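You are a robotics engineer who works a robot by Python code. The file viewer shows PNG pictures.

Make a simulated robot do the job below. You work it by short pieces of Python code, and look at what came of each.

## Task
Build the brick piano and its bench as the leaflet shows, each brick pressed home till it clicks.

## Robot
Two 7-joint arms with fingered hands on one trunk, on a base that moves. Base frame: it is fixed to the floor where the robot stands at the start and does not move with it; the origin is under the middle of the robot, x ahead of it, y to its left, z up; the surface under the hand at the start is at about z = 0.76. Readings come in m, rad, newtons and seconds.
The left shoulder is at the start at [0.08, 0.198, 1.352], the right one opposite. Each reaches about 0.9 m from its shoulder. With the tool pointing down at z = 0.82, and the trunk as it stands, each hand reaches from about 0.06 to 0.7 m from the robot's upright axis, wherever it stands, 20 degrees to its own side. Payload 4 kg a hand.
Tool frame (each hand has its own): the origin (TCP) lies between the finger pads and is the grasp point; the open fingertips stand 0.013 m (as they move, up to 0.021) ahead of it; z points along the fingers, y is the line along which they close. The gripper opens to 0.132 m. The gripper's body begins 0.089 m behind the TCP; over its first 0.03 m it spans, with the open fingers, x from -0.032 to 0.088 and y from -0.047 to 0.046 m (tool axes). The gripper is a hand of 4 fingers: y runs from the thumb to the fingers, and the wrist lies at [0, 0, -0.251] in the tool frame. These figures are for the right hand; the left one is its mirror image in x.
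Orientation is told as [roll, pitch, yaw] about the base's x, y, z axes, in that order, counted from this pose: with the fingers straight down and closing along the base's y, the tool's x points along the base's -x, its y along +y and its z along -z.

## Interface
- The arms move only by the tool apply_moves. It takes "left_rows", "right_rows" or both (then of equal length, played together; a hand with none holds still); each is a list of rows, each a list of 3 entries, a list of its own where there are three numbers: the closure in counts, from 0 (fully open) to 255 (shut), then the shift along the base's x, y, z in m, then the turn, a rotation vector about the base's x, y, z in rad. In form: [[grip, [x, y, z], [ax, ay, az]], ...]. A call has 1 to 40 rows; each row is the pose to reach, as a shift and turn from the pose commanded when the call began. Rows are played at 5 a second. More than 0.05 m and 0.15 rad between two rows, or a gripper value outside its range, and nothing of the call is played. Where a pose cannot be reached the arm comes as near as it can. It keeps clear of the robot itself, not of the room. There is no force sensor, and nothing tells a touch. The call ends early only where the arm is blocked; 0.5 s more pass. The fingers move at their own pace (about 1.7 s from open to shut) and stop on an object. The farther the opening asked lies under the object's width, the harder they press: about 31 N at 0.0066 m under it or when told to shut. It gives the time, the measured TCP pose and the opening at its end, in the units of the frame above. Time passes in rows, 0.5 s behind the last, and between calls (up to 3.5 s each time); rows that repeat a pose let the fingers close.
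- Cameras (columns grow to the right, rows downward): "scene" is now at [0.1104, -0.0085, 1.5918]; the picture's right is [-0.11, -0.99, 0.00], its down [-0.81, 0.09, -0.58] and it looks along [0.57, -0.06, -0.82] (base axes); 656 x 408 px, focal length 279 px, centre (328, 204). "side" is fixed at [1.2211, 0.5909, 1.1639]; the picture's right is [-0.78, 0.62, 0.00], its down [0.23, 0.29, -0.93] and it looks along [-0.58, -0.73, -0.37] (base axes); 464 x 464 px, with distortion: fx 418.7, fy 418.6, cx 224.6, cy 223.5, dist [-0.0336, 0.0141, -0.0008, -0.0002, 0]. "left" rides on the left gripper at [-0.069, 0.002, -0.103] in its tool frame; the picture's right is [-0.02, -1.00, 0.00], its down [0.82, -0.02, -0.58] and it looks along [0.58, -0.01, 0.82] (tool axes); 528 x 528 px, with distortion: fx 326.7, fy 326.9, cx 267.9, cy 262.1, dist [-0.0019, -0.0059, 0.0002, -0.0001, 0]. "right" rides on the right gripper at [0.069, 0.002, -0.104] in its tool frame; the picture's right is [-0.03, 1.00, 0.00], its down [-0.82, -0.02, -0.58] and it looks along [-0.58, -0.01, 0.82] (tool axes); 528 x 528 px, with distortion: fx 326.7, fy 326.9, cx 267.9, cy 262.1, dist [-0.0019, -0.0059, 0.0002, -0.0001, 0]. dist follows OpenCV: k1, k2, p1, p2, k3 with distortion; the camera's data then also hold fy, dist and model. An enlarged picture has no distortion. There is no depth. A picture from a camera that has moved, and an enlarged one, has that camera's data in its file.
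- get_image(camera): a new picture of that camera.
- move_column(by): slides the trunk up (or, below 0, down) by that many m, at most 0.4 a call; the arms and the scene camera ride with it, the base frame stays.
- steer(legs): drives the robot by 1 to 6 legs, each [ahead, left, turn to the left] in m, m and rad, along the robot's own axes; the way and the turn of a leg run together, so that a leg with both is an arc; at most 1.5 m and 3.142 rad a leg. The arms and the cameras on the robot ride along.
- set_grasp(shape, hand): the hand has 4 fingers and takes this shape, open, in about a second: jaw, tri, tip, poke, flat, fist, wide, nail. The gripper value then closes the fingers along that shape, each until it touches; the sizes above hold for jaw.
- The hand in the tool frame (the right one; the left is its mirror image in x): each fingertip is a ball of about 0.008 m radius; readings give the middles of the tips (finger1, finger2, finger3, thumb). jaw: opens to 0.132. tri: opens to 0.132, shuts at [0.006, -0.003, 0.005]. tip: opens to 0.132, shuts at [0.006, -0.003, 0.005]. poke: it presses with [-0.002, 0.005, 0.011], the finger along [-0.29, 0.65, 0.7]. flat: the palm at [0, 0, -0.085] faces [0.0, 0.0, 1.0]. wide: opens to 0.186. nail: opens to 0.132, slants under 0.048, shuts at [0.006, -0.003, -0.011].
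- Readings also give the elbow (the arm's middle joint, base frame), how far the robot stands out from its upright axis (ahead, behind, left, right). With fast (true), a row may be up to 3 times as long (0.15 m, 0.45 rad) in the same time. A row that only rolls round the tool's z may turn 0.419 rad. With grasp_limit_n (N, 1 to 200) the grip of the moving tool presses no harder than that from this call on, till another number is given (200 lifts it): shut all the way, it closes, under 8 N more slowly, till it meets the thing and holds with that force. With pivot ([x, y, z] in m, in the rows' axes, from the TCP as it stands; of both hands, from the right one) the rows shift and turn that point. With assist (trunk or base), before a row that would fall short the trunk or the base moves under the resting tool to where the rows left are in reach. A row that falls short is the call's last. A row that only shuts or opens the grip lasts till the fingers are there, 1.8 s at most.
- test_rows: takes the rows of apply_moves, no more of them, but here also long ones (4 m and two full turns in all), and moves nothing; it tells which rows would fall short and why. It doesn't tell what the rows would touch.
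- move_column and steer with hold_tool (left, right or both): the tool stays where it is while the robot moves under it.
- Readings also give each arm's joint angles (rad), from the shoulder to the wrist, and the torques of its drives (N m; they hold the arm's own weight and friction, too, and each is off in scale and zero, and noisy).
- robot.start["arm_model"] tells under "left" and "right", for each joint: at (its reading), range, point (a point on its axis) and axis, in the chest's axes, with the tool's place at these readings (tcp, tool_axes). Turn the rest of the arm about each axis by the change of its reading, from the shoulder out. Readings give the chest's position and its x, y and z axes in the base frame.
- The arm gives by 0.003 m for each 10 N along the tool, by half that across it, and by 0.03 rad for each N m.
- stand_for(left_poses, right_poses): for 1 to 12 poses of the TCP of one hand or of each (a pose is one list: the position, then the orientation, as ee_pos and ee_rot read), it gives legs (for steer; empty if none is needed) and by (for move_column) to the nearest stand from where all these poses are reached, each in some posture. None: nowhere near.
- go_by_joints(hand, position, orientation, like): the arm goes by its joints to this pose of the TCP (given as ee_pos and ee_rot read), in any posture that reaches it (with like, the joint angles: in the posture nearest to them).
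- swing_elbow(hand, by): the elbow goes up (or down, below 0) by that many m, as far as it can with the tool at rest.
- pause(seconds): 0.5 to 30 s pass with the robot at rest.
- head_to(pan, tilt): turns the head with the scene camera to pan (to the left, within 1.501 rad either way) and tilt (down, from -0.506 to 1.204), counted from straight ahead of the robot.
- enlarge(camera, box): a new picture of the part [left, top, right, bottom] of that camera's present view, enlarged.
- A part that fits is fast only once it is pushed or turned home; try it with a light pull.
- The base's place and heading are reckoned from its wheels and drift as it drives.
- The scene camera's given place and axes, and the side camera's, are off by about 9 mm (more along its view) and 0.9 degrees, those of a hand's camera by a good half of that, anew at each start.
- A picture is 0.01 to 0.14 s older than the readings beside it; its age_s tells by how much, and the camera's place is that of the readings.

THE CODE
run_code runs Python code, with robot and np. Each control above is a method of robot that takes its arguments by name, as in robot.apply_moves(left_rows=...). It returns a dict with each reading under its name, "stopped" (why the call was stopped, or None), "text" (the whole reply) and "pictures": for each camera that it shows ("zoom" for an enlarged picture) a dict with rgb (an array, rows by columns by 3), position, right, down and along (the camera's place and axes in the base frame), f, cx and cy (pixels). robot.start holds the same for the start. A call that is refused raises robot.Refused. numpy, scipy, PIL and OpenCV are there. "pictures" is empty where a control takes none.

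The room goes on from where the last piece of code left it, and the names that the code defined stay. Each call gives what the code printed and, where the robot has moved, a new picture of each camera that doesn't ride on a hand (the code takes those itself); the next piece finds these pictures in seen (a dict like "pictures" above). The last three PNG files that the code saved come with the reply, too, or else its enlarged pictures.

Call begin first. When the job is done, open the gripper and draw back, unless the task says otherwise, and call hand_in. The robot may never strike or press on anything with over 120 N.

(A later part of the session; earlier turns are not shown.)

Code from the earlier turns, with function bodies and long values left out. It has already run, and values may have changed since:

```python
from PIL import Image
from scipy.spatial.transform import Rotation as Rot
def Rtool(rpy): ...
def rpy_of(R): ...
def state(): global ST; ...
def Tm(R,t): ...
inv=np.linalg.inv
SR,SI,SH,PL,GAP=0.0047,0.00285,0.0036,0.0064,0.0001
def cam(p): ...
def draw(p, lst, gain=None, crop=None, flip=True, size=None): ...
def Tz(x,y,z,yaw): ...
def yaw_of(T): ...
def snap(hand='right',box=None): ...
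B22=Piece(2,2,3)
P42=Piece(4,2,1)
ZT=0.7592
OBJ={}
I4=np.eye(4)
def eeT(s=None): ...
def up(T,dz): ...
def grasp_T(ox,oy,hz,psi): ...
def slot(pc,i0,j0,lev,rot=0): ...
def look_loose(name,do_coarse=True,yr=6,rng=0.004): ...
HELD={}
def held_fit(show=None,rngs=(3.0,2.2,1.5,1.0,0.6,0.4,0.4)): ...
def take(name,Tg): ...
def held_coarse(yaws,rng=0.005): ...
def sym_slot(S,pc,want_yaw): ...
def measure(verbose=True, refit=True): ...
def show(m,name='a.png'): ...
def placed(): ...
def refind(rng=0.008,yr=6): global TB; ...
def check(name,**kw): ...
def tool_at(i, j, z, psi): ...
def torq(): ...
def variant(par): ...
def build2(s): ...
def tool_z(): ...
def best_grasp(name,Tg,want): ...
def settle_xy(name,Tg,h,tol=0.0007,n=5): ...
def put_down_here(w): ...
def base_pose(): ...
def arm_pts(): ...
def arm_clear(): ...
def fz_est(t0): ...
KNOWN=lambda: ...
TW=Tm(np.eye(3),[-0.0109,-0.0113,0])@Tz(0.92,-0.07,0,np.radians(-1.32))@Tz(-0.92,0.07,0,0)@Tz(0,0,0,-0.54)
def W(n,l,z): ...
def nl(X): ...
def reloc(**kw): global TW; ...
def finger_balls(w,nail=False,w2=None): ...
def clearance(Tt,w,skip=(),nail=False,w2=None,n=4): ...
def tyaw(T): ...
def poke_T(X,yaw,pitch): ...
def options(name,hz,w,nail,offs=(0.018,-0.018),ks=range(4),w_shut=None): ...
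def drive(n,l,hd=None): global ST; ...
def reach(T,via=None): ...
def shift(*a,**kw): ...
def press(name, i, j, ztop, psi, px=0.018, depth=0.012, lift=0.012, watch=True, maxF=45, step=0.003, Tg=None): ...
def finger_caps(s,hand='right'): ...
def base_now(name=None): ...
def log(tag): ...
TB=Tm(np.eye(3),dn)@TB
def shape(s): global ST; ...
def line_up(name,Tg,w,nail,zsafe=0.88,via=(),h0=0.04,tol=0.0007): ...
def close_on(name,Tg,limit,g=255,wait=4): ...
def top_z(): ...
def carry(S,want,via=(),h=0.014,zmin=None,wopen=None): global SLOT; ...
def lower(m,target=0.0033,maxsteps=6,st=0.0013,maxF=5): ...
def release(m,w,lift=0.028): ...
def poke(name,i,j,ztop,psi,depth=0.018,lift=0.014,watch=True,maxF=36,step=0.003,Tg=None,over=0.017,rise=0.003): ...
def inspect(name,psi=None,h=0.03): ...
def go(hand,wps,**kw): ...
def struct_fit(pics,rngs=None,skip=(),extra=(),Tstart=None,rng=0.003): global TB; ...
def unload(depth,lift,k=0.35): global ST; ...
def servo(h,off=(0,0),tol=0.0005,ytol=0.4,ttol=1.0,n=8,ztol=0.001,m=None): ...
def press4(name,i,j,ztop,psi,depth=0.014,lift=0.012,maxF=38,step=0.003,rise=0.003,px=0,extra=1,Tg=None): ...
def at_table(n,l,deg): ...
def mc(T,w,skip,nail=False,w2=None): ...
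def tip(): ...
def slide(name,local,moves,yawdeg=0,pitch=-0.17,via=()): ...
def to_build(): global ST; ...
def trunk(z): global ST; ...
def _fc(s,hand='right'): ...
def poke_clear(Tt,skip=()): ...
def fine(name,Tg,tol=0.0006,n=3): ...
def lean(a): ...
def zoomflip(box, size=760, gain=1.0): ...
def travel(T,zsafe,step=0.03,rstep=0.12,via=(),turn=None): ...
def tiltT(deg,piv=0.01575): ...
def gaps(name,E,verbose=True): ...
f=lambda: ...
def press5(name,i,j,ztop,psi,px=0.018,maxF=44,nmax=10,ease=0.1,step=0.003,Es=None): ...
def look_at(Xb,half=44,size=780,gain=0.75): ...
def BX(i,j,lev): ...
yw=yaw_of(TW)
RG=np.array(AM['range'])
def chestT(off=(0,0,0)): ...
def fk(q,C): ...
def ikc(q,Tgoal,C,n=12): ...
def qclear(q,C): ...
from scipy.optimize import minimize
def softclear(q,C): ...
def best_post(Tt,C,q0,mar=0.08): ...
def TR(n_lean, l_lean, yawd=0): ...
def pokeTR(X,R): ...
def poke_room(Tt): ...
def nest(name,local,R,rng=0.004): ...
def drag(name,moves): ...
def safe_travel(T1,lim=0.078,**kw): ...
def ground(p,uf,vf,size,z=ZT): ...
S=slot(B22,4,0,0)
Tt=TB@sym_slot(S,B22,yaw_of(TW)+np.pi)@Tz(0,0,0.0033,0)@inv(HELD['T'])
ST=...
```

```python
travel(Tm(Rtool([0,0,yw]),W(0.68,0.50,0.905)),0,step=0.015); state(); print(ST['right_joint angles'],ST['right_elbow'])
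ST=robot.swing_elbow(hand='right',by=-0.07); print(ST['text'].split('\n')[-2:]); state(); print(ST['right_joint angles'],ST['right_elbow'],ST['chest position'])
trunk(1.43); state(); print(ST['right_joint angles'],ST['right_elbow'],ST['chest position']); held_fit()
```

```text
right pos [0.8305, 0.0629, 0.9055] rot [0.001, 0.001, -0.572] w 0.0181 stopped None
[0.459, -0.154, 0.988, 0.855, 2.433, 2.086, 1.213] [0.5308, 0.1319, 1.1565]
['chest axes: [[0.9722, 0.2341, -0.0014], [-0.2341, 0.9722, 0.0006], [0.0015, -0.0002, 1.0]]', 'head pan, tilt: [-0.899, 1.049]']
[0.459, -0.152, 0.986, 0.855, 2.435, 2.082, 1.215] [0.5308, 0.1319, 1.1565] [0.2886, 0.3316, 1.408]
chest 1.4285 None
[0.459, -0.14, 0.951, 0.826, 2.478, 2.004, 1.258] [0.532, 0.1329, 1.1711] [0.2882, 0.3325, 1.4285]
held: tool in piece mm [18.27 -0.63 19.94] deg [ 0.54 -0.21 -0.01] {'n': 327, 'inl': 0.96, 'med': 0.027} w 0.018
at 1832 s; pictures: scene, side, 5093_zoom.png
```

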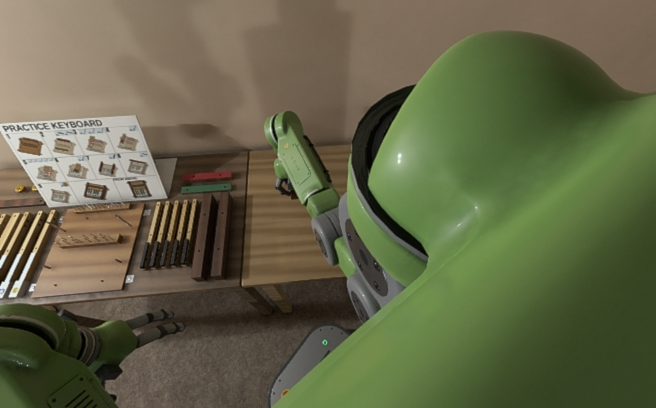

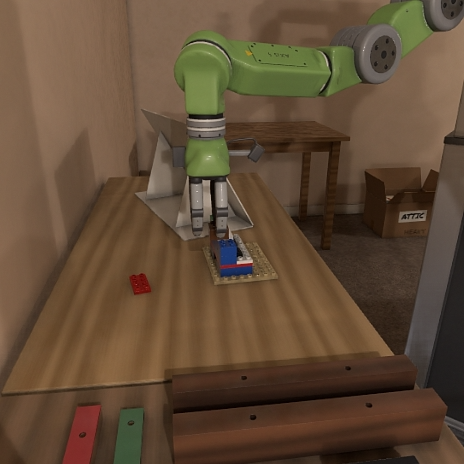

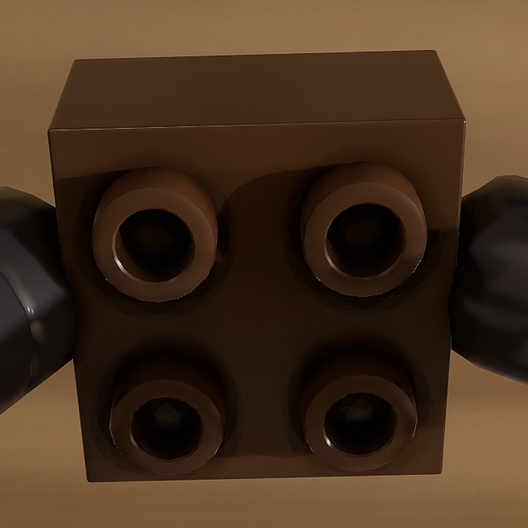

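```python
C=chestT(); q=np.array(ST['right_joint angles']); T1=Tm(Rtool([0,0,yw]),W(0.66,0.52,0.89))
def con(x):
    T,_=fk(x,C); return np.r_[T[:3,3]-T1[:3,3],0.3*Rot.from_matrix(T[:3,:3]@T1[:3,:3].T).as_rotvec()]*10
r=minimize(lambda x:(x[2]-0.25)**2,q,method='SLSQP',bounds=[(a+0.1,b-0.1) for a,b in RG],constraints={'type':'eq','fun':con}); qn=r.x; print(qn.round(2),fk(qn,C)[1][3])
print([(nl(fk(q+(qn-q)*s,C)[0][:3,3]),fk(q+(qn-q)*s,C)[0][2,3].round(3)) for s in(0.25,0.5,0.75)])
pos,rot=T1[:3,3].tolist(),[float(v) for v in rpy_of(T1[:3,:3])]
ST=robot.go_by_joints(hand='right',position=pos,orientation=rot,like=qn.tolist()); print(ST['stopped']); state()
print(ST['right_joint angles'],ST['right_elbow'],ST['chest position'],nl(eeT()[:3,3]),eeT()[2,3]); p,z=held_fit()
Image.fromarray(draw(p,[],size=600)).save('r.png')
```

```text
[0.4  0.12 0.25 1.4  2.36 2.2  1.2 ] [0.5231 0.1409 1.1178]
[(array([0.677, 0.506]), np.float64(0.898)), (array([0.673, 0.511]), np.float64(0.893)), (array([0.667, 0.516]), np.float64(0.891))]
None
[0.398, -0.157, 0.883, 0.965, 2.431, 2.087, 1.272] [0.5191, 0.1419, 1.1402] [0.2884, 0.332, 1.4072] [0.662 0.52 ] 0.8905
held: tool in piece mm [18.26 -0.64 19.94] deg [ 0.54 -0.22 -0.01] {'n': 327, 'inl': 0.96, 'med': 0.026} w 0.018
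at 1834 s; pictures: scene, side, r.png
```

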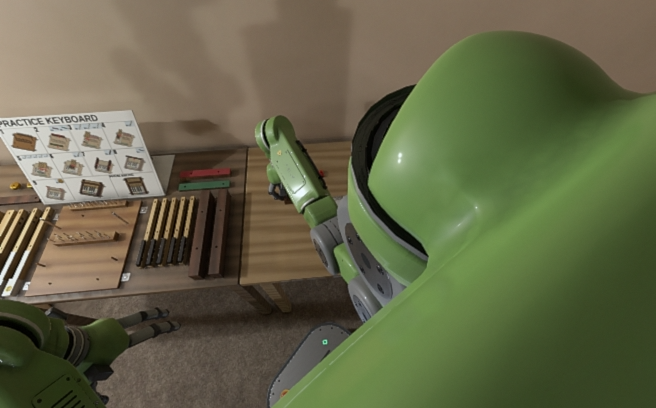

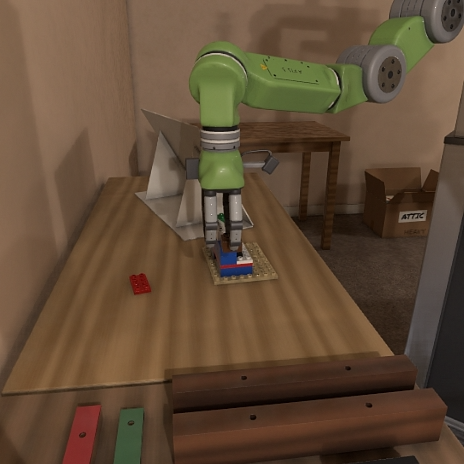

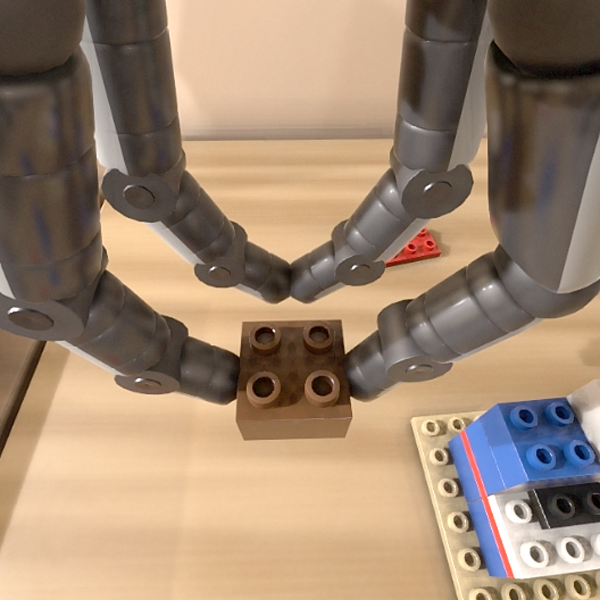

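```python
q=np.array(ST['right_joint angles']); C=chestT()
path=[Tm(Rtool([0,0,yw+1.0]),W(0.60,0.56,0.85)),Tm(Rtool([0,0,yw+2.1]),W(0.56,0.54,0.84)),Tm(Tt[:3,:3],W(0.535,0.50,0.835)),up(Tt,0.04)]
for T1 in path:
    q,e=ikc(q,T1,C,n=6); print(q.round(2),round(e,4),clearance(T1,0.03,skip=['brown'],n=2))
for T1 in path: travel(T1,0,step=0.018,rstep=0.11); print(ST['right_joint angles'])
m=carry(S,184,wopen=0.042,h=0.014,zmin=0)
```

```text
[ 0.24 -0.29  0.92  0.96  2.51  1.93  0.51] 0.0 [('table', 75.6), ('b22b', 90.9)]
[ 0.22 -0.51  1.07  0.98  2.55  1.87 -0.54] 0.0 [('table', 65.6), ('base', 91.5)]
[ 0.28 -0.72  1.21  0.98  2.56  1.8  -1.66] 0.0 [('white', 58.2), ('table', 60.1)]
[ 0.76 -0.87  1.26  1.04  2.59  1.73 -2.11] 0.0 [('white', 32.6), ('red3', 37.0)]
right pos [0.7968, 0.1589, 0.8499] rot [0.004, 0.005, 0.429] w 0.018 stopped None
[0.234, -0.283, 0.902, 0.974, 2.51, 1.946, 0.511]
right pos [0.752, 0.1635, 0.8399] rot [0.002, 0.0, 1.532] w 0.018 stopped None
[0.223, -0.492, 1.028, 1.002, 2.55, 1.864, -0.539]
right pos [0.7097, 0.1447, 0.8345] rot [0.02, -0.005, 2.636] w 0.018 stopped None
[0.278, -0.688, 1.154, 1.023, 2.559, 1.813, -1.674]
right pos [0.6917, 0.1141, 0.8325] rot [0.015, -0.01, 2.633] w 0.018 stopped stopped in row 4 (right hand): the arm was blocked (arm near the robot's body); the commanded pose is now the measured one
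  ! stopped in row 4 (right hand): the arm was blocked (arm near the robot's body); the commanded pose is now the measured one
Traceback (most recent call last):
  File "code196", line 6, in <module>
    for T1 in path: travel(T1,0,step=0.018,rstep=0.11); print(ST['right_joint angles'])
                    ~~~~~~^^^^^^^^^^^^^^^^^^^^^^^^^^^^
  File "code160", line 16, in travel
    return go('right',wps,step=step,rstep=rstep)
  File "code64", line 10, in go
    s=_go2(hand,wps[:n],**kw); wps=wps[n:]
  File "code54", line 4, in go
    if s['stopped'] or 'out of reach' in s['text']: raise RuntimeError('move cut short')
                                                    ^^^^^^^^^^^^^^^^^^^^^^^^^^^^^^^^^^^^
RuntimeError: move cut short
at 1845 s; pictures: scene, side
```

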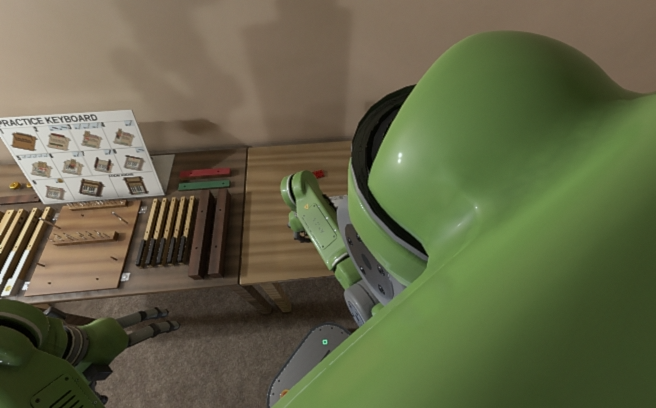

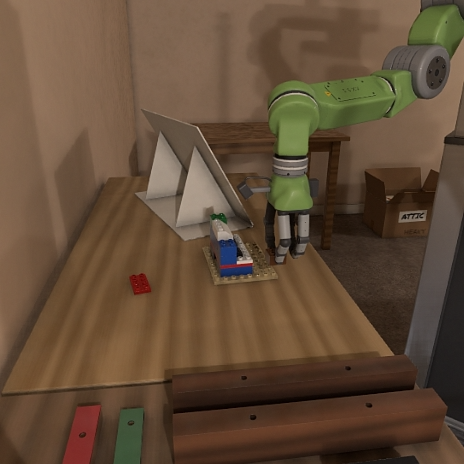

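```python
state(); print(ST['right_joint angles'],nl(eeT()[:3,3]))
drive(-0.015,0.43); state(); print(nl(eeT()[:3,3]),eeT()[2,3]); held_fit()
q=np.array(ST['right_joint angles']); C=chestT()
path=[Tm(Tt[:3,:3],W(0.525,0.45,0.835)),Tm(Tt[:3,:3],W(0.53,0.36,0.835))]
for T1 in path:
    q,e=ikc(q,T1,C,n=6); print(q.round(2),round(e,4),clearance(T1,0.03,skip=['brown'],n=2))
for T1 in path: travel(T1,0,step=0.018,rstep=0.11); print(ST['right_joint angles'])
state(); p=reloc(); print(nl(TB[:3,3]))
```

```text
[0.384, -0.744, 1.145, 1.101, 2.55, 1.834, -1.785] [0.536 0.466]
base at [-0.015  0.433] 0.238 stopped None
[0.447 0.469] 0.8341
held: tool in piece mm [18.29 -0.65 20.06] deg [ 0.36 -0.26 -0.12] {'n': 326, 'inl': 0.95, 'med': 0.034} w 0.018
[ 0.52 -0.47  1.09  0.89  2.55  1.84 -1.93] 0.0 [('white', 44.5), ('red3', 48.1)]
[ 0.78 -0.53  1.13  0.89  2.55  1.82 -2.18] 0.0 [('white', 44.8), ('red3', 48.7)]
right pos [0.6766, 0.1073, 0.8349] rot [0.016, -0.008, 2.629] w 0.018 stopped None
[0.522, -0.463, 1.087, 0.888, 2.543, 1.845, -1.93]
right pos [0.627, 0.0267, 0.8343] rot [0.022, -0.006, 2.64] w 0.018 stopped None
[0.785, -0.524, 1.121, 0.909, 2.546, 1.824, -2.19]
reloc mm [2.  1.1 0. ] deg 0.18 {'n': 1783, 'inl': 0.54, 'med': 0.121} ['base', 'white']
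[0.607 0.363]
at 1852 s; pictures: scene, side, r.png
```

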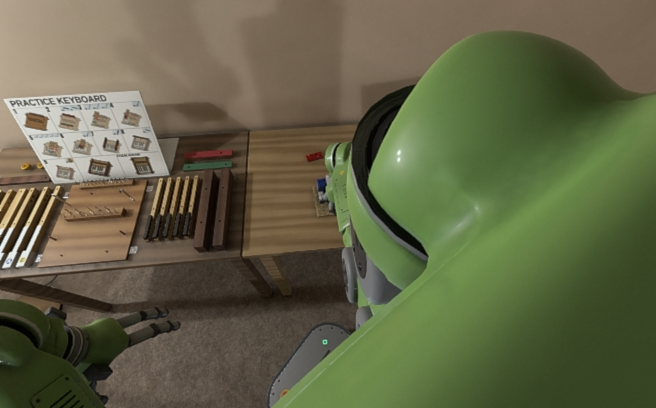

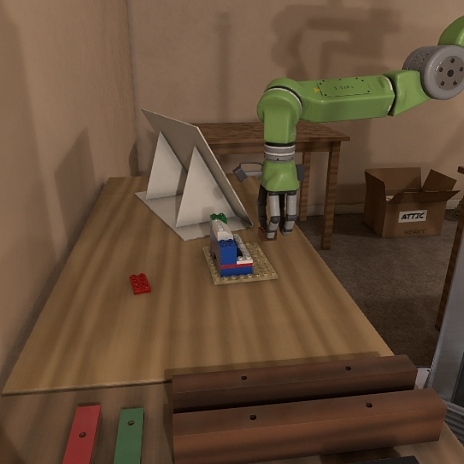

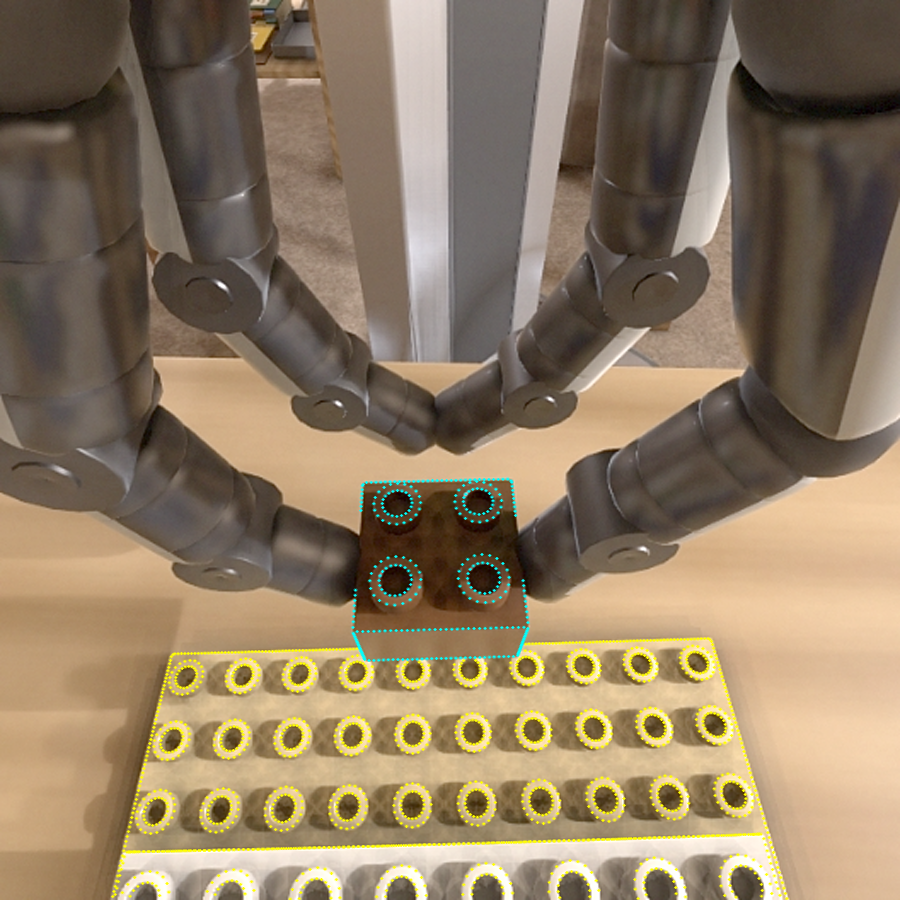

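```python
SLOT=sym_slot(slot(B22,4,0,0),B22,yaw_of(TW)+np.pi)
travel(TB@SLOT@Tz(0,0,0.028,0)@inv(HELD['T']),0,step=0.01); state(); held_fit(); refind(rng=0.004,yr=2)
m=measure()
m=servo(0.014,m=m,tol=0.0008)
m=servo(0.0062,m=m,tol=0.0004,ytol=0.4,ttol=1.0)
m=lower(m,maxF=10,target=0.0034)
show(m)
```

```text
right pos [0.6395, 0.0229, 0.8136] rot [0.003, -0.008, 2.634] w 0.018 stopped None
held: tool in piece mm [18.38 -0.62 19.94] deg [ 0.34 -0.21 -0.08] {'n': 326, 'inl': 0.93, 'med': 0.027} w 0.018
refind [ 0.6963 -0.0089  0.7592] -2.0712
off i,j,z mm [-4.   -1.42 27.24] deg [-0.22  0.21  0.03] fit 0.86 0.92 base [ 0.6958 -0.0097  0.7598] -2.0778 tcp-in-piece [18.4 -0.6 19.9]
off i,j,z mm [-0.32 -1.17 14.29] deg [-0.26 -2.11  0.03] fit 0.85 0.9 base [ 0.697  -0.0091  0.7607] -2.0775 tcp-in-piece [18.4  0.4 19.7]
off i,j,z mm [ 0.57 -0.31 14.84] deg [ 0.06 -0.35  0.04] fit 0.84 0.91 base [ 0.6967 -0.0111  0.7591] -2.0759 tcp-in-piece [18.4  0.4 19.6]
off i,j,z mm [0.66 0.25 6.95] deg [-0.01 -0.16  0.07] fit 0.82 0.94 base [ 0.6954 -0.0107  0.7597] -2.0751 tcp-in-piece [18.4  0.2 19.7]
off i,j,z mm [0.18 0.21 5.97] deg [-0.01 -0.19  0.08] fit 0.83 0.93 base [ 0.6965 -0.0094  0.7593] -2.0773 tcp-in-piece [18.4  0.2 19.7]
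off i,j,z mm [-0.36 -0.15  4.26] deg [ 0.01 -0.15  0.07] fit 0.82 0.94 base [ 0.6964 -0.0102  0.7593] -2.0751 tcp-in-piece [18.4  0.2 19.7]
   cmd 1.3 F [-1.8  1.   2.3]
off i,j,z mm [ 0.12 -0.11  3.43] deg [0.05 0.95 0.08] fit 0.82 0.96 base [ 0.6964 -0.0104  0.7595] -2.0756 tcp-in-piece [18.4 -0.7 19.9]
   cmd 2.6 F [ 0.4 -2.2 -1.9]
off i,j,z mm [ 0.12 -0.11  3.37] deg [0.08 1.37 0.07] fit 0.83 0.95 base [ 0.6964 -0.0103  0.7595] -2.0754 tcp-in-piece [18.4 -0.6 19.9]
   cmd 3.9 F [0.6 1.2 2.5]
at 1861 s; pictures: scene, side, a.png
```

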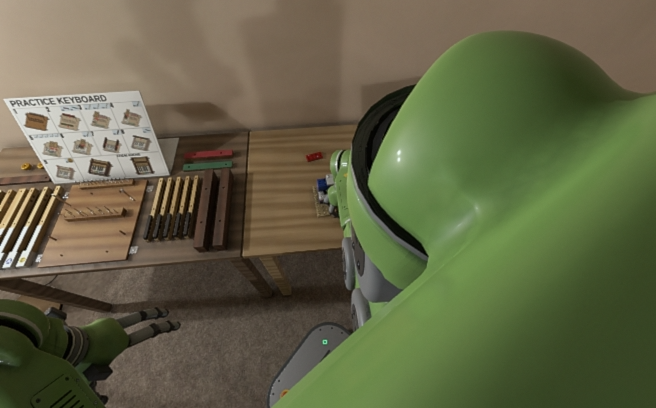

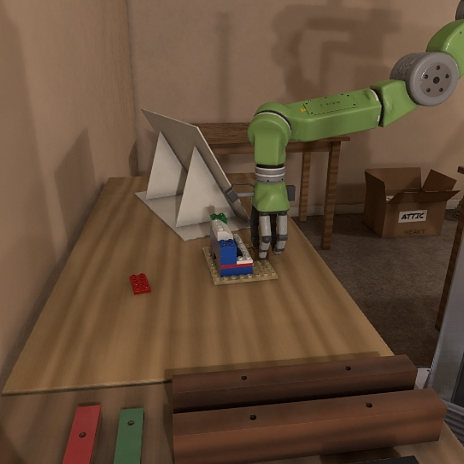

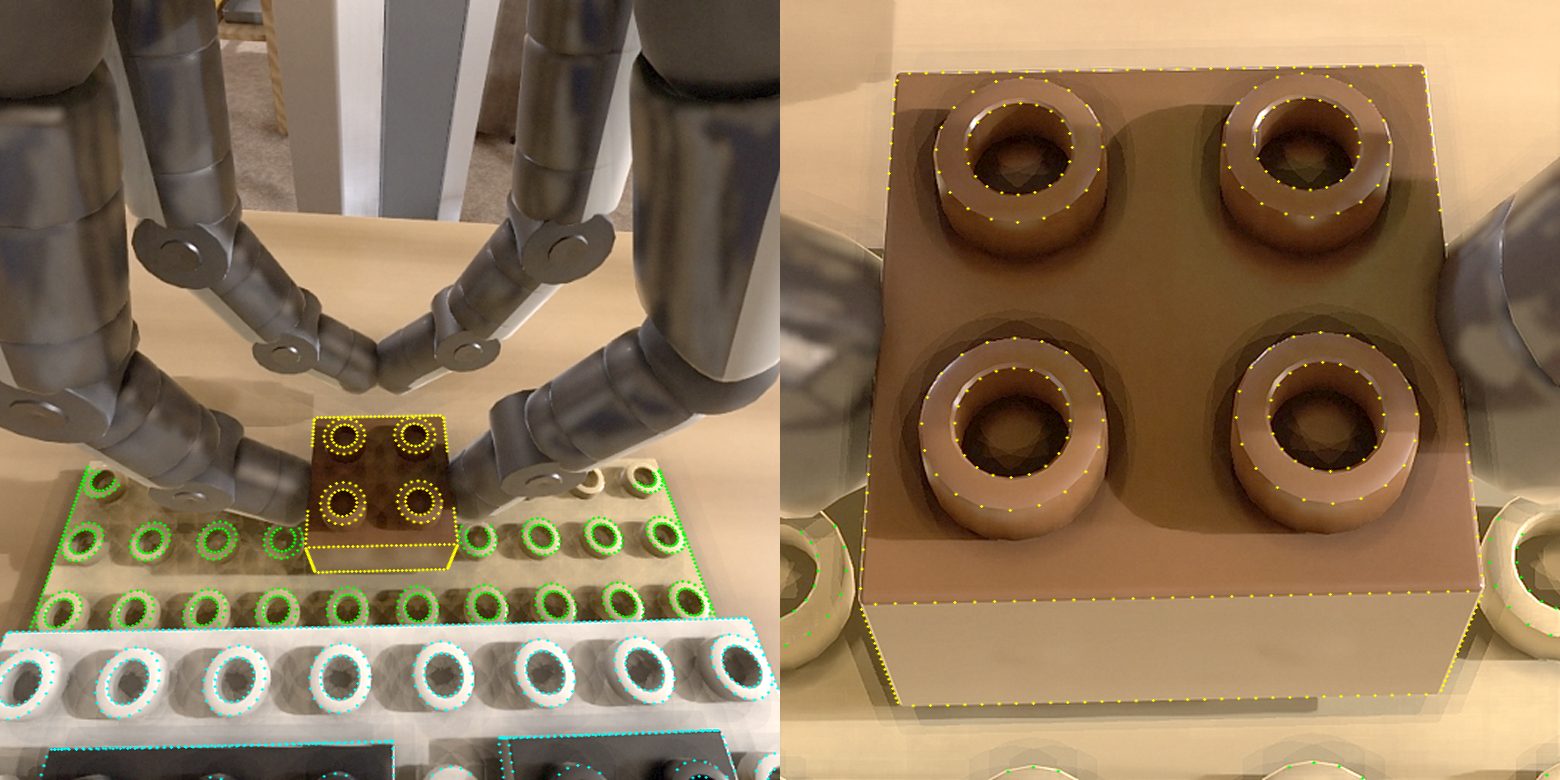

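```python
r=release(m,0.043)
press4('brown',4.5,0.5,PL*4,np.pi,depth=0.018,maxF=30,px=0.018,Tg=Tz(0,0,0.002,0))
m=inspect('brown'); print(ST['right_joint angles'])
```

```text
refind [ 0.6964 -0.0103  0.7592] -2.071
brown off i,j,z mm [ 0.13 -0.11  3.3 ] deg [0.11 1.19 0.09] fit 0.85 0.95 base [ 0.6966 -0.0106  0.7594] -2.0761
   on-grid fit: z 3.45 deg [-1.55  0.24 -0.  ] corner gaps [3.95 3.1  3.81 2.96] 0.92
press clearance [('base', 19.5), ('white', 24.3), ('table', 30.4), ('red2', 31.1)]
press at 4.5 0.5 left [-0.7 -0.4 -7.2] 0.85
   depth 0 F [-1.3  2.2  7.3] tcp over top 21.2
   on-grid fit: z 3.48 deg [-1.24 -1.82  0.  ] corner gaps [3.32 2.64 4.32 3.64] 0.86
   depth 3 F [ 1.4 -2.4  4.1] tcp over top 19.4
   on-grid fit: z 3.24 deg [-1.49 -2.68 -0.  ] corner gaps [2.92 2.1  4.39 3.57] 0.87
   depth 6 F [-1.3  4.6 17.2] tcp over top 17.9
   on-grid fit: z 1.79 deg [-0.23 -4.91 -0.  ] corner gaps [0.51 0.38 3.2  3.07] 0.77
   depth 9 F [-0.5  2.2 18.6] tcp over top 17.5
   on-grid fit: z 1.67 deg [-0.23 -4.67 -0.  ] corner gaps [0.45 0.32 3.01 2.89] 0.73
   depth 12 F [-2.1  3.7 24. ] tcp over top 17.3
   on-grid fit: z 1.61 deg [-0.26 -4.34 -0.  ] corner gaps [0.48 0.34 2.87 2.73] 0.78
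   depth 15 F [-0.9  3.8 26.1] tcp over top 16.8
   on-grid fit: z 1.36 deg [-0.26 -3.79 -0.  ] corner gaps [0.39 0.25 2.47 2.33] 0.8
   depth 18 F [-4.5  6.2 33.6] tcp over top 15.4
   on-grid fit: z 1.19 deg [-0.21 -3.52 -0.  ] corner gaps [0.28 0.16 2.21 2.09] 0.86
refind [ 0.6963 -0.0109  0.7592] -2.069
baseplate n,l [0.606 0.362] 4.3
brown off i,j,z mm [ 0.15 -0.2   0.56] deg [-3.48 -0.02  0.06] fit 0.86 0.9 base [ 0.6965 -0.0097  0.7595] -2.074
   on-grid fit: z 0.89 deg [-0.38 -3.11 -0.  ] corner gaps [ 0.14 -0.07  1.85  1.64] 0.79
[0.803, -0.534, 1.22, 0.941, 2.489, 1.986, -2.286]
at 1883 s; pictures: scene, side, a.png
```

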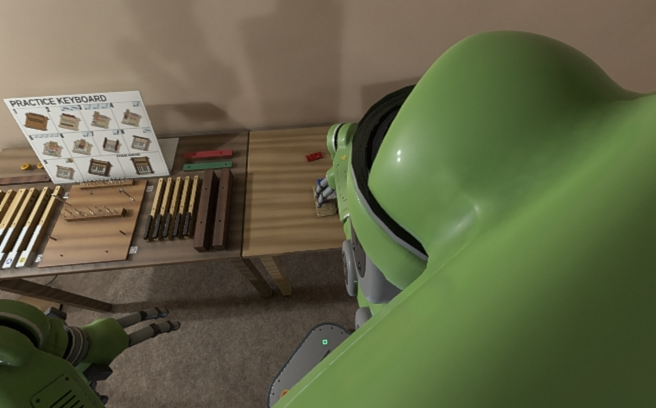

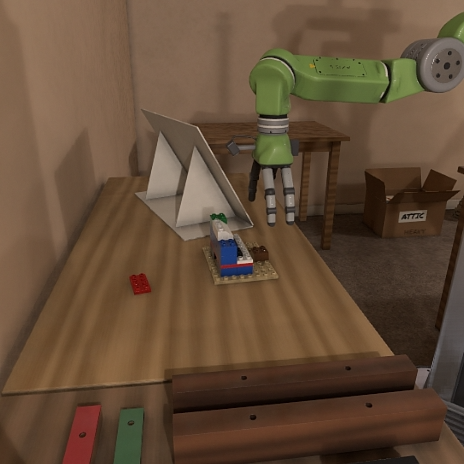

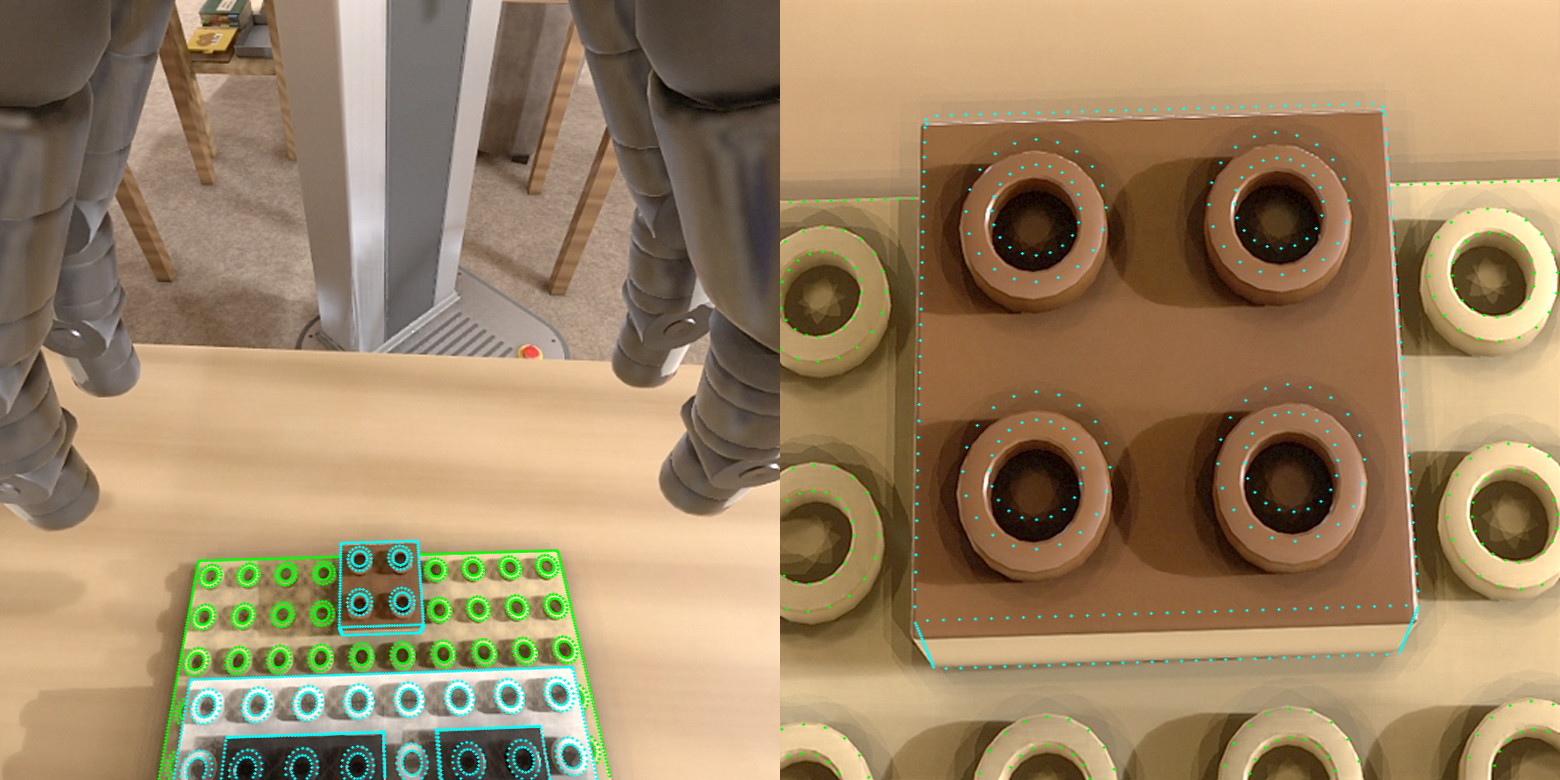

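```python
m=gaps('brown',[inv(m['Ts'])@m['Th']])
press5('brown',4.5,0.05,PL*4,np.pi,maxF=24,ease=0.15,Es=[m['E'],I4])
m=inspect('brown'); print(ST['right_joint angles'])
```

```text
gaps [-0.34 -0.33  1.6   1.61] deg [ 0.01 -3.54  0.06] 0.9 0.86
right pos [0.6333, 0.0255, 0.8835] rot [-0.001, 0.002, 2.643] w 0.0003 stopped None
press clearance [('base', 17.5), ('table', 28.4), ('white', 31.4), ('red3', 36.3)]
left [ 0.7 -0.1 -7.8]
depth 0 F [0.5 0.2 2.9] Fn 0.3 base [0.605 0.361]   gaps [0.14 0.13 2.18 2.18] deg [-0.01 -3.73  0.05] 0.93 0.86
depth 3 F [-0.1  0.8  6.2] Fn -0.5 base [0.605 0.361]   gaps [0.39 0.5  1.21 1.32] deg [ 0.2  -1.49  0.08] 0.95 0.86
depth 6 F [-3.1  4.5 16.6] Fn -5.0 base [0.605 0.361]   gaps [0.02 0.15 0.37 0.49] deg [ 0.23 -0.62  0.08] 0.93 0.85
depth 9 F [-2.2  3.4 20.6] Fn -3.7 base [0.606 0.362]   gaps [-0.03  0.09  0.32  0.44] deg [ 0.21 -0.64  0.09] 0.94 0.86
depth 12 F [-0.7  1.9 22.4] Fn -1.6 base [0.606 0.362]   gaps [0.15 0.18 0.47 0.5 ] deg [ 0.06 -0.58  0.05] 0.91 0.85
depth 15 F [-3.   3.  28.2] Fn -4.1 base [0.605 0.362]   gaps [0.11 0.18 0.42 0.5 ] deg [ 0.13 -0.57  0.07] 0.92 0.86
refind [ 0.696  -0.0121  0.7592] -2.0748
baseplate [0.607 0.36 ] 4.0
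brown off i,j,z mm [ 0.17 -0.15 -0.14] deg [-0.29 -0.06  0.07] fit 0.88 0.86 base [ 0.6959 -0.0111  0.7588] -2.0718
   on-grid fit: z 0.09 deg [-0.39  0.   -0.  ] corner gaps [ 0.2  -0.02  0.2  -0.02] 0.8
[0.803, -0.553, 1.222, 0.951, 2.491, 1.983, -2.283]
at 1909 s; pictures: scene, side, a.png
```

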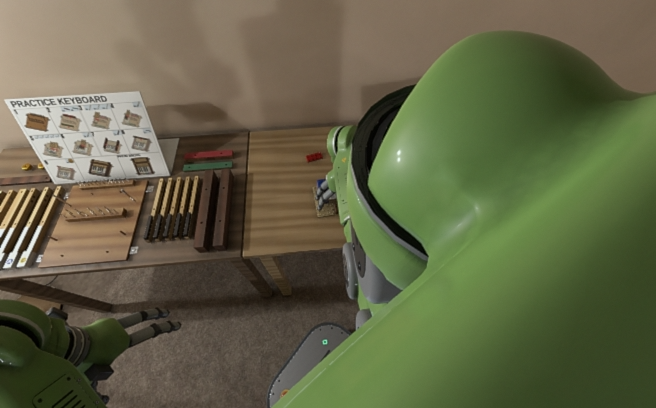

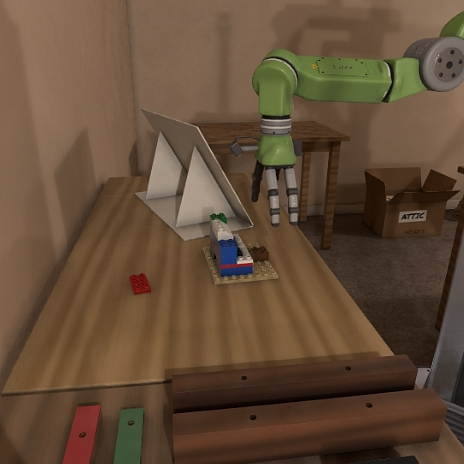

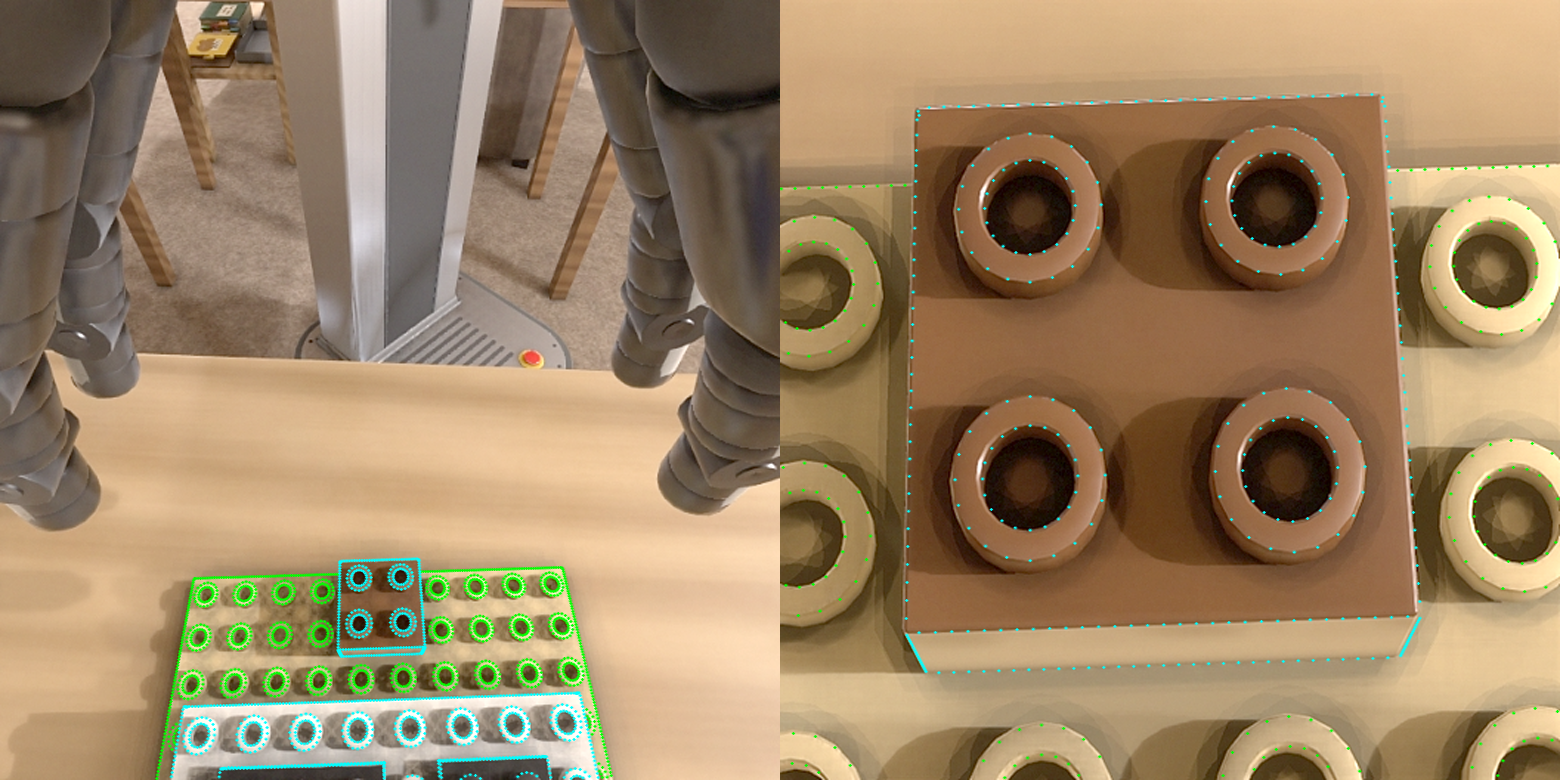

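```python
S=slot(P42,3,0,3)
Tn=TB@S@Tz(0,0,0.0033,0)@grasp_T(0,0,0.0005,0); print('direct nail placing',tyaw(Tn),clearance(Tn,0.028,nail=True,skip=['red1'],n=3))
Srest=slot(B22,7,5,13)@Tz(0,0,0,np.pi/2)
for k in (0,2):
    Tn=TB@Srest@Tz(0,0,0.0033,0)@grasp_T(0,0,0.0005,k*np.pi/2); print('rest',tyaw(Tn),clearance(Tn,0.028,nail=True,skip=['red1'],n=3),clearance(Tn,0.038,nail=True,skip=['red1'],n=4))
for k in (1,3):
    Ge=grasp_T(0,0,0.0080,k*np.pi/2)@Tz(-0.018,0,0,0)
    Tn=TB@Srest@Tz(0,0,0.0034,0)@Ge; print('regrip',k,tyaw(Tn),clearance(Tn,0.074,skip=['red1'],n=3),clearance(Tn,0.06,w2=0,skip=['red1'],n=3))
    Tn=TB@S@Tz(0,0,0.0033,0)@Ge; print('  final',tyaw(Tn),clearance(Tn,0.074,skip=['red1'],n=3),clearance(Tn,0.06,w2=0,skip=['red1'],n=3))
options('red1',-0.0017,0.041,True,offs=(0,),ks=(0,2))
```

```text
direct nail placing -85.9 [('white', -5.8), ('slope', -5.2), ('k2', -4.1)]
rest 4.1 [('slope', 3.3), ('green', 6.4), ('b24a', 20.8)] [('slope', 2.1), ('green', 9.4), ('b24a', 20.5), ('b22d', 23.9)]
rest -175.9 [('slope', 3.3), ('green', 6.4), ('b24a', 20.8)] [('slope', 2.1), ('green', 9.4), ('b24a', 20.5), ('b22d', 23.9)]
regrip 1 94.1 [('slope', 21.9), ('green', 21.9), ('b24a', 30.8)] [('slope', -6.1), ('b24a', 10.9), ('green', 13.2)]
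  final 4.1 [('white', -10.6), ('red3', -8.1), ('red2', -8.1)] [('white', -11.0), ('k2', 3.3), ('k3', 3.3)]
regrip 3 -85.9 [('green', 21.9), ('slope', 26.1), ('b22d', 30.9)] [('green', 13.2), ('slope', 20.3), ('b22d', 22.4)]
  final -175.9 [('base', 11.1), ('table', 21.7), ('brown', 21.9)] [('base', 10.8), ('brown', 13.2), ('table', 21.7)]
0 0 103.0 [('table', 0.5), ('base', 75.3), ('b24c', 80.4), ('b22b', 80.4)] 
2 0 -77.0 [('table', 0.5), ('base', 75.3), ('b24c', 80.4), ('b22b', 80.4)]
at 1909 s; pictures: none, as the robot has not moved
```

```python
Tg=grasp_T(0,0,-0.0017,0); Tt=OBJ['red1'][1]@Tg
travel(Tm(Tt[:3,:3],W(0.60,0.50,0.89)),0.89,step=0.02,rstep=0.11); print(ST['right_joint angles'])
drive(0.105,0.43); state(); print(nl(eeT()[:3,3]))
travel(Tm(Tt[:3,:3],W(0.745,0.47,0.86)),0,step=0.02); trunk(1.30); state(); print(ST['right_joint angles'])
print(reach(Tt,via=up(Tt,0.05)))
travel(up(Tt,0.06),0,step=0.02); state()
p,z,T=look_loose('red1',yr=8,rng=0.012); print(nl(T[:3,3]))
r=line_up('red1',Tg,0.041,True,zsafe=0.80)
fine('red1',Tg,tol=0.0007)
p=snap(); Image.fromarray(draw(p,[(P42,inv(cam(p))@OBJ['red1'][1],(255,255,0))],size=800)).save('r.png')
```

```text
right pos [0.7681, 0.1086, 0.8888] rot [0.005, 0.002, 1.227] w 0.132 stopped None
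[0.466, -0.07, 0.859, 0.881, 2.445, 2.058, -0.581]
base at [0.109 0.434] 0.229 stopped None
[0.721 0.501]
right pos [0.8759, 0.0048, 0.8605] rot [0.004, 0.002, 1.227] w 0.132 stopped None
chest 1.3358 None
[0.548, -0.003, 0.883, 0.892, 2.356, 2.211, -0.757]
every row is in reach
right pos [0.9025, -0.0614, 0.8179] rot [0.005, 0.002, 1.227] w 0.132 stopped None
red1 [ 0.9    -0.0617  0.7597] 1.2245 {'n': 555, 'inl': 0.94, 'med': 0.044}
[0.805 0.429]
right pos [0.8977, -0.062, 0.8324] rot [-0.006, -0.004, 1.218] w 0.132 stopped None
red1 [ 0.899  -0.061   0.7599] 1.2267 {'n': 554, 'inl': 0.85, 'med': 0.069}
red1 [ 0.8997 -0.0613  0.76  ] 1.2266 {'n': 543, 'inl': 0.9, 'med': 0.034}
arm axis to leaflet 0.207 seg 4 pts(n,l,z) [[0.306, 0.356, 1.336], [0.363, 0.364, 1.178], [0.509, 0.384, 1.089], [0.807, 0.426, 1.028]]
clearance [('table', 1.0), ('base', 75.2), ('b24c', 80.1), ('b22b', 80.1)]
red1 [ 0.9006 -0.0614  0.7597] 1.2256 {'n': 540, 'inl': 0.83, 'med': 0.087}
red1 [ 0.8999 -0.0619  0.7594] 1.2248 {'n': 540, 'inl': 0.64, 'med': 0.125}
red1 [ 0.9001 -0.0614  0.7593] 1.2258 {'n': 540, 'inl': 0.86, 'med': 0.026}
red1 [ 0.8994 -0.0613  0.7592] 1.2238 {'n': 540, 'inl': 0.86, 'med': 0.035}
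left [ 0.4  0.1 -0.5] [ 6. -0. -1.]
red1 [ 0.8999 -0.0612  0.7595] 1.2267 {'n': 539, 'inl': 0.84, 'med': 0.066}
at grasp [ 0.3  0.2 -1.2]
red1 [ 0.8991 -0.0611  0.7593] 1.2272 {'n': 538, 'inl': 0.88, 'med': 0.055}
  fine [-0.04 -0.13  0.41] [ 0.22 -0.07 -0.1 ]
at 1937 s; pictures: scene, side, r.png
```

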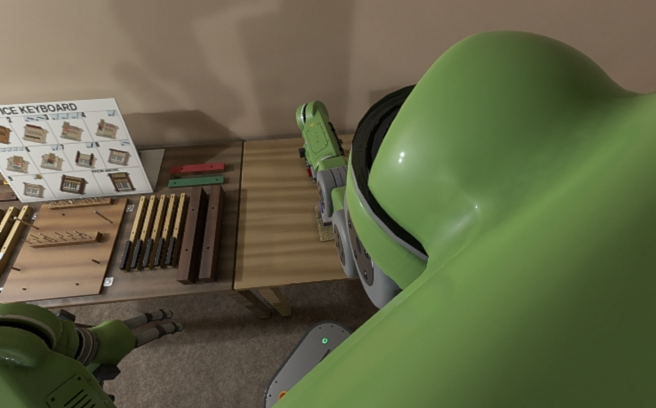

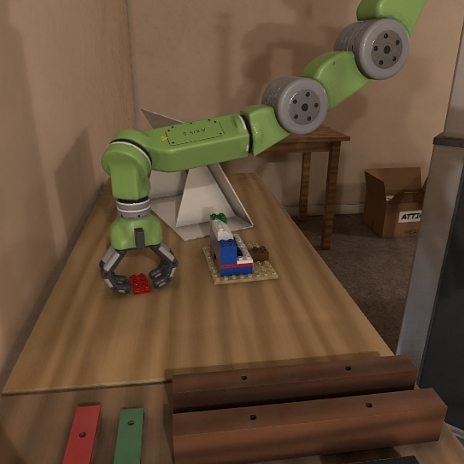

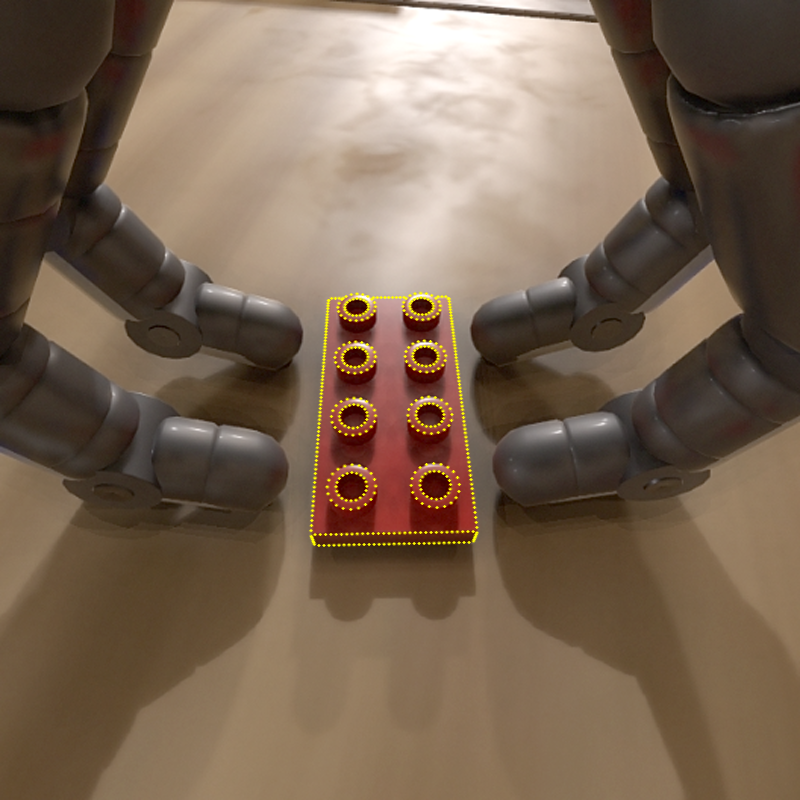

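```python
r=close_on('red1',Tg,5,wait=5)
```

```text
shut 0.028 [[0.0179, 0.0203, -0.0122], [-0.0181, 0.0213, -0.0112], [-0.0175, -0.0208, -0.0117], [0.0181, -0.0227, -0.0123]]
held: tool in piece mm [-0.22 -0.22 -1.47] deg [-0.03  0.38 -0.9 ] {'n': 455, 'inl': 0.88, 'med': 0.036} w 0.028
held: tool in piece mm [-0.31 -0.15  0.13] deg [ 0.05  0.48 -1.49] {'n': 455, 'inl': 0.88, 'med': 0.038} w 0.0275
held: tool in piece mm [-0.37 -0.14  0.36] deg [ 0.37  1.04 -1.5 ] {'n': 459, 'inl': 0.87, 'med': 0.032} w 0.0273
held: tool in piece mm [-0.41 -0.15  0.44] deg [ 0.28  1.06 -1.5 ] {'n': 456, 'inl': 0.87, 'med': 0.024} w 0.0271
held: tool in piece mm [-0.45 -0.05  1.15] deg [ 0.68  2.06 -1.75] {'n': 458, 'inl': 0.87, 'med': 0.022} w 0.0271
underside over table mm 8.9
at 1945 s; pictures: scene, side, a.png
```

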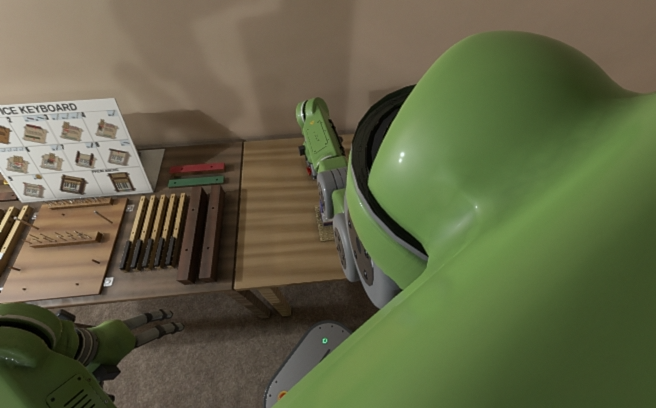

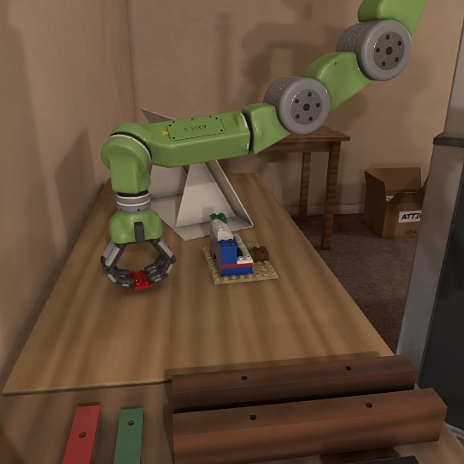

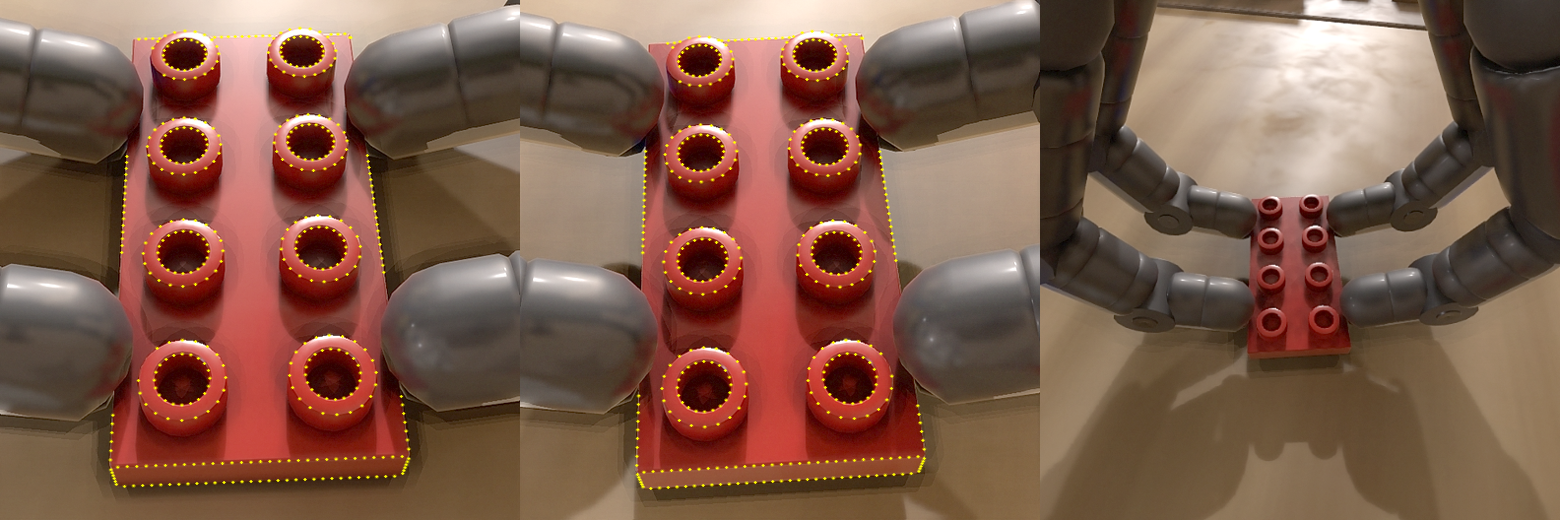

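```python
ST=robot.pause(seconds=2); held_fit()
shift(TW[:3,:3]@np.array([-0.035,0.0,0.004]),step=0.005); state(); held_fit()
trunk(1.44); state(); held_fit(); print(ST['right_joint angles'],(eeT()@HELD['T'])[2,3]-ZT)
Tq=TB@Srest@Tz(0,0,0.02,0)@inv(HELD['T']); print(tyaw(Tq))
q=np.array(ST['right_joint angles']); 
for T1 in (Tm(Rtool([0,0,yw]),W(0.77,0.40,0.88)),Tq): q,e=ikc(q,T1,chestT()); print(q.round(2),e,qclear(q,chestT()))
```

```text
held: tool in piece mm [-0.45  0.2   1.06] deg [ 0.05  2.28 -1.66] {'n': 449, 'inl': 0.88, 'med': 0.026} w 0.0271
held: tool in piece mm [-0.47  0.07  1.21] deg [-0.08  2.08 -1.64] {'n': 455, 'inl': 0.87, 'med': 0.021} w 0.027
chest 1.4214 None
held: tool in piece mm [-0.45  0.03  1.13] deg [ 0.38  1.77 -1.62] {'n': 453, 'inl': 0.87, 'med': 0.022} w 0.0272
[0.649, 0.33, 0.414, 0.478, 2.721, 1.443, -0.487] 0.012286001628494136
2.5
[0.71 0.09 0.69 0.81 2.51 1.94 1.03] 3.1829123503426365e-16 [0.449, 0.302, 0.235, 0.215, 0.221]
[ 0.92 -0.44  0.93  1.15  2.46  2.05  0.72] 3.7461203566028705e-16 [0.53, 0.38, 0.283, 0.15, 0.119]
at 1953 s; pictures: scene, side, 5411_zoom.png, 5415_zoom.png, 5419_zoom.png
```

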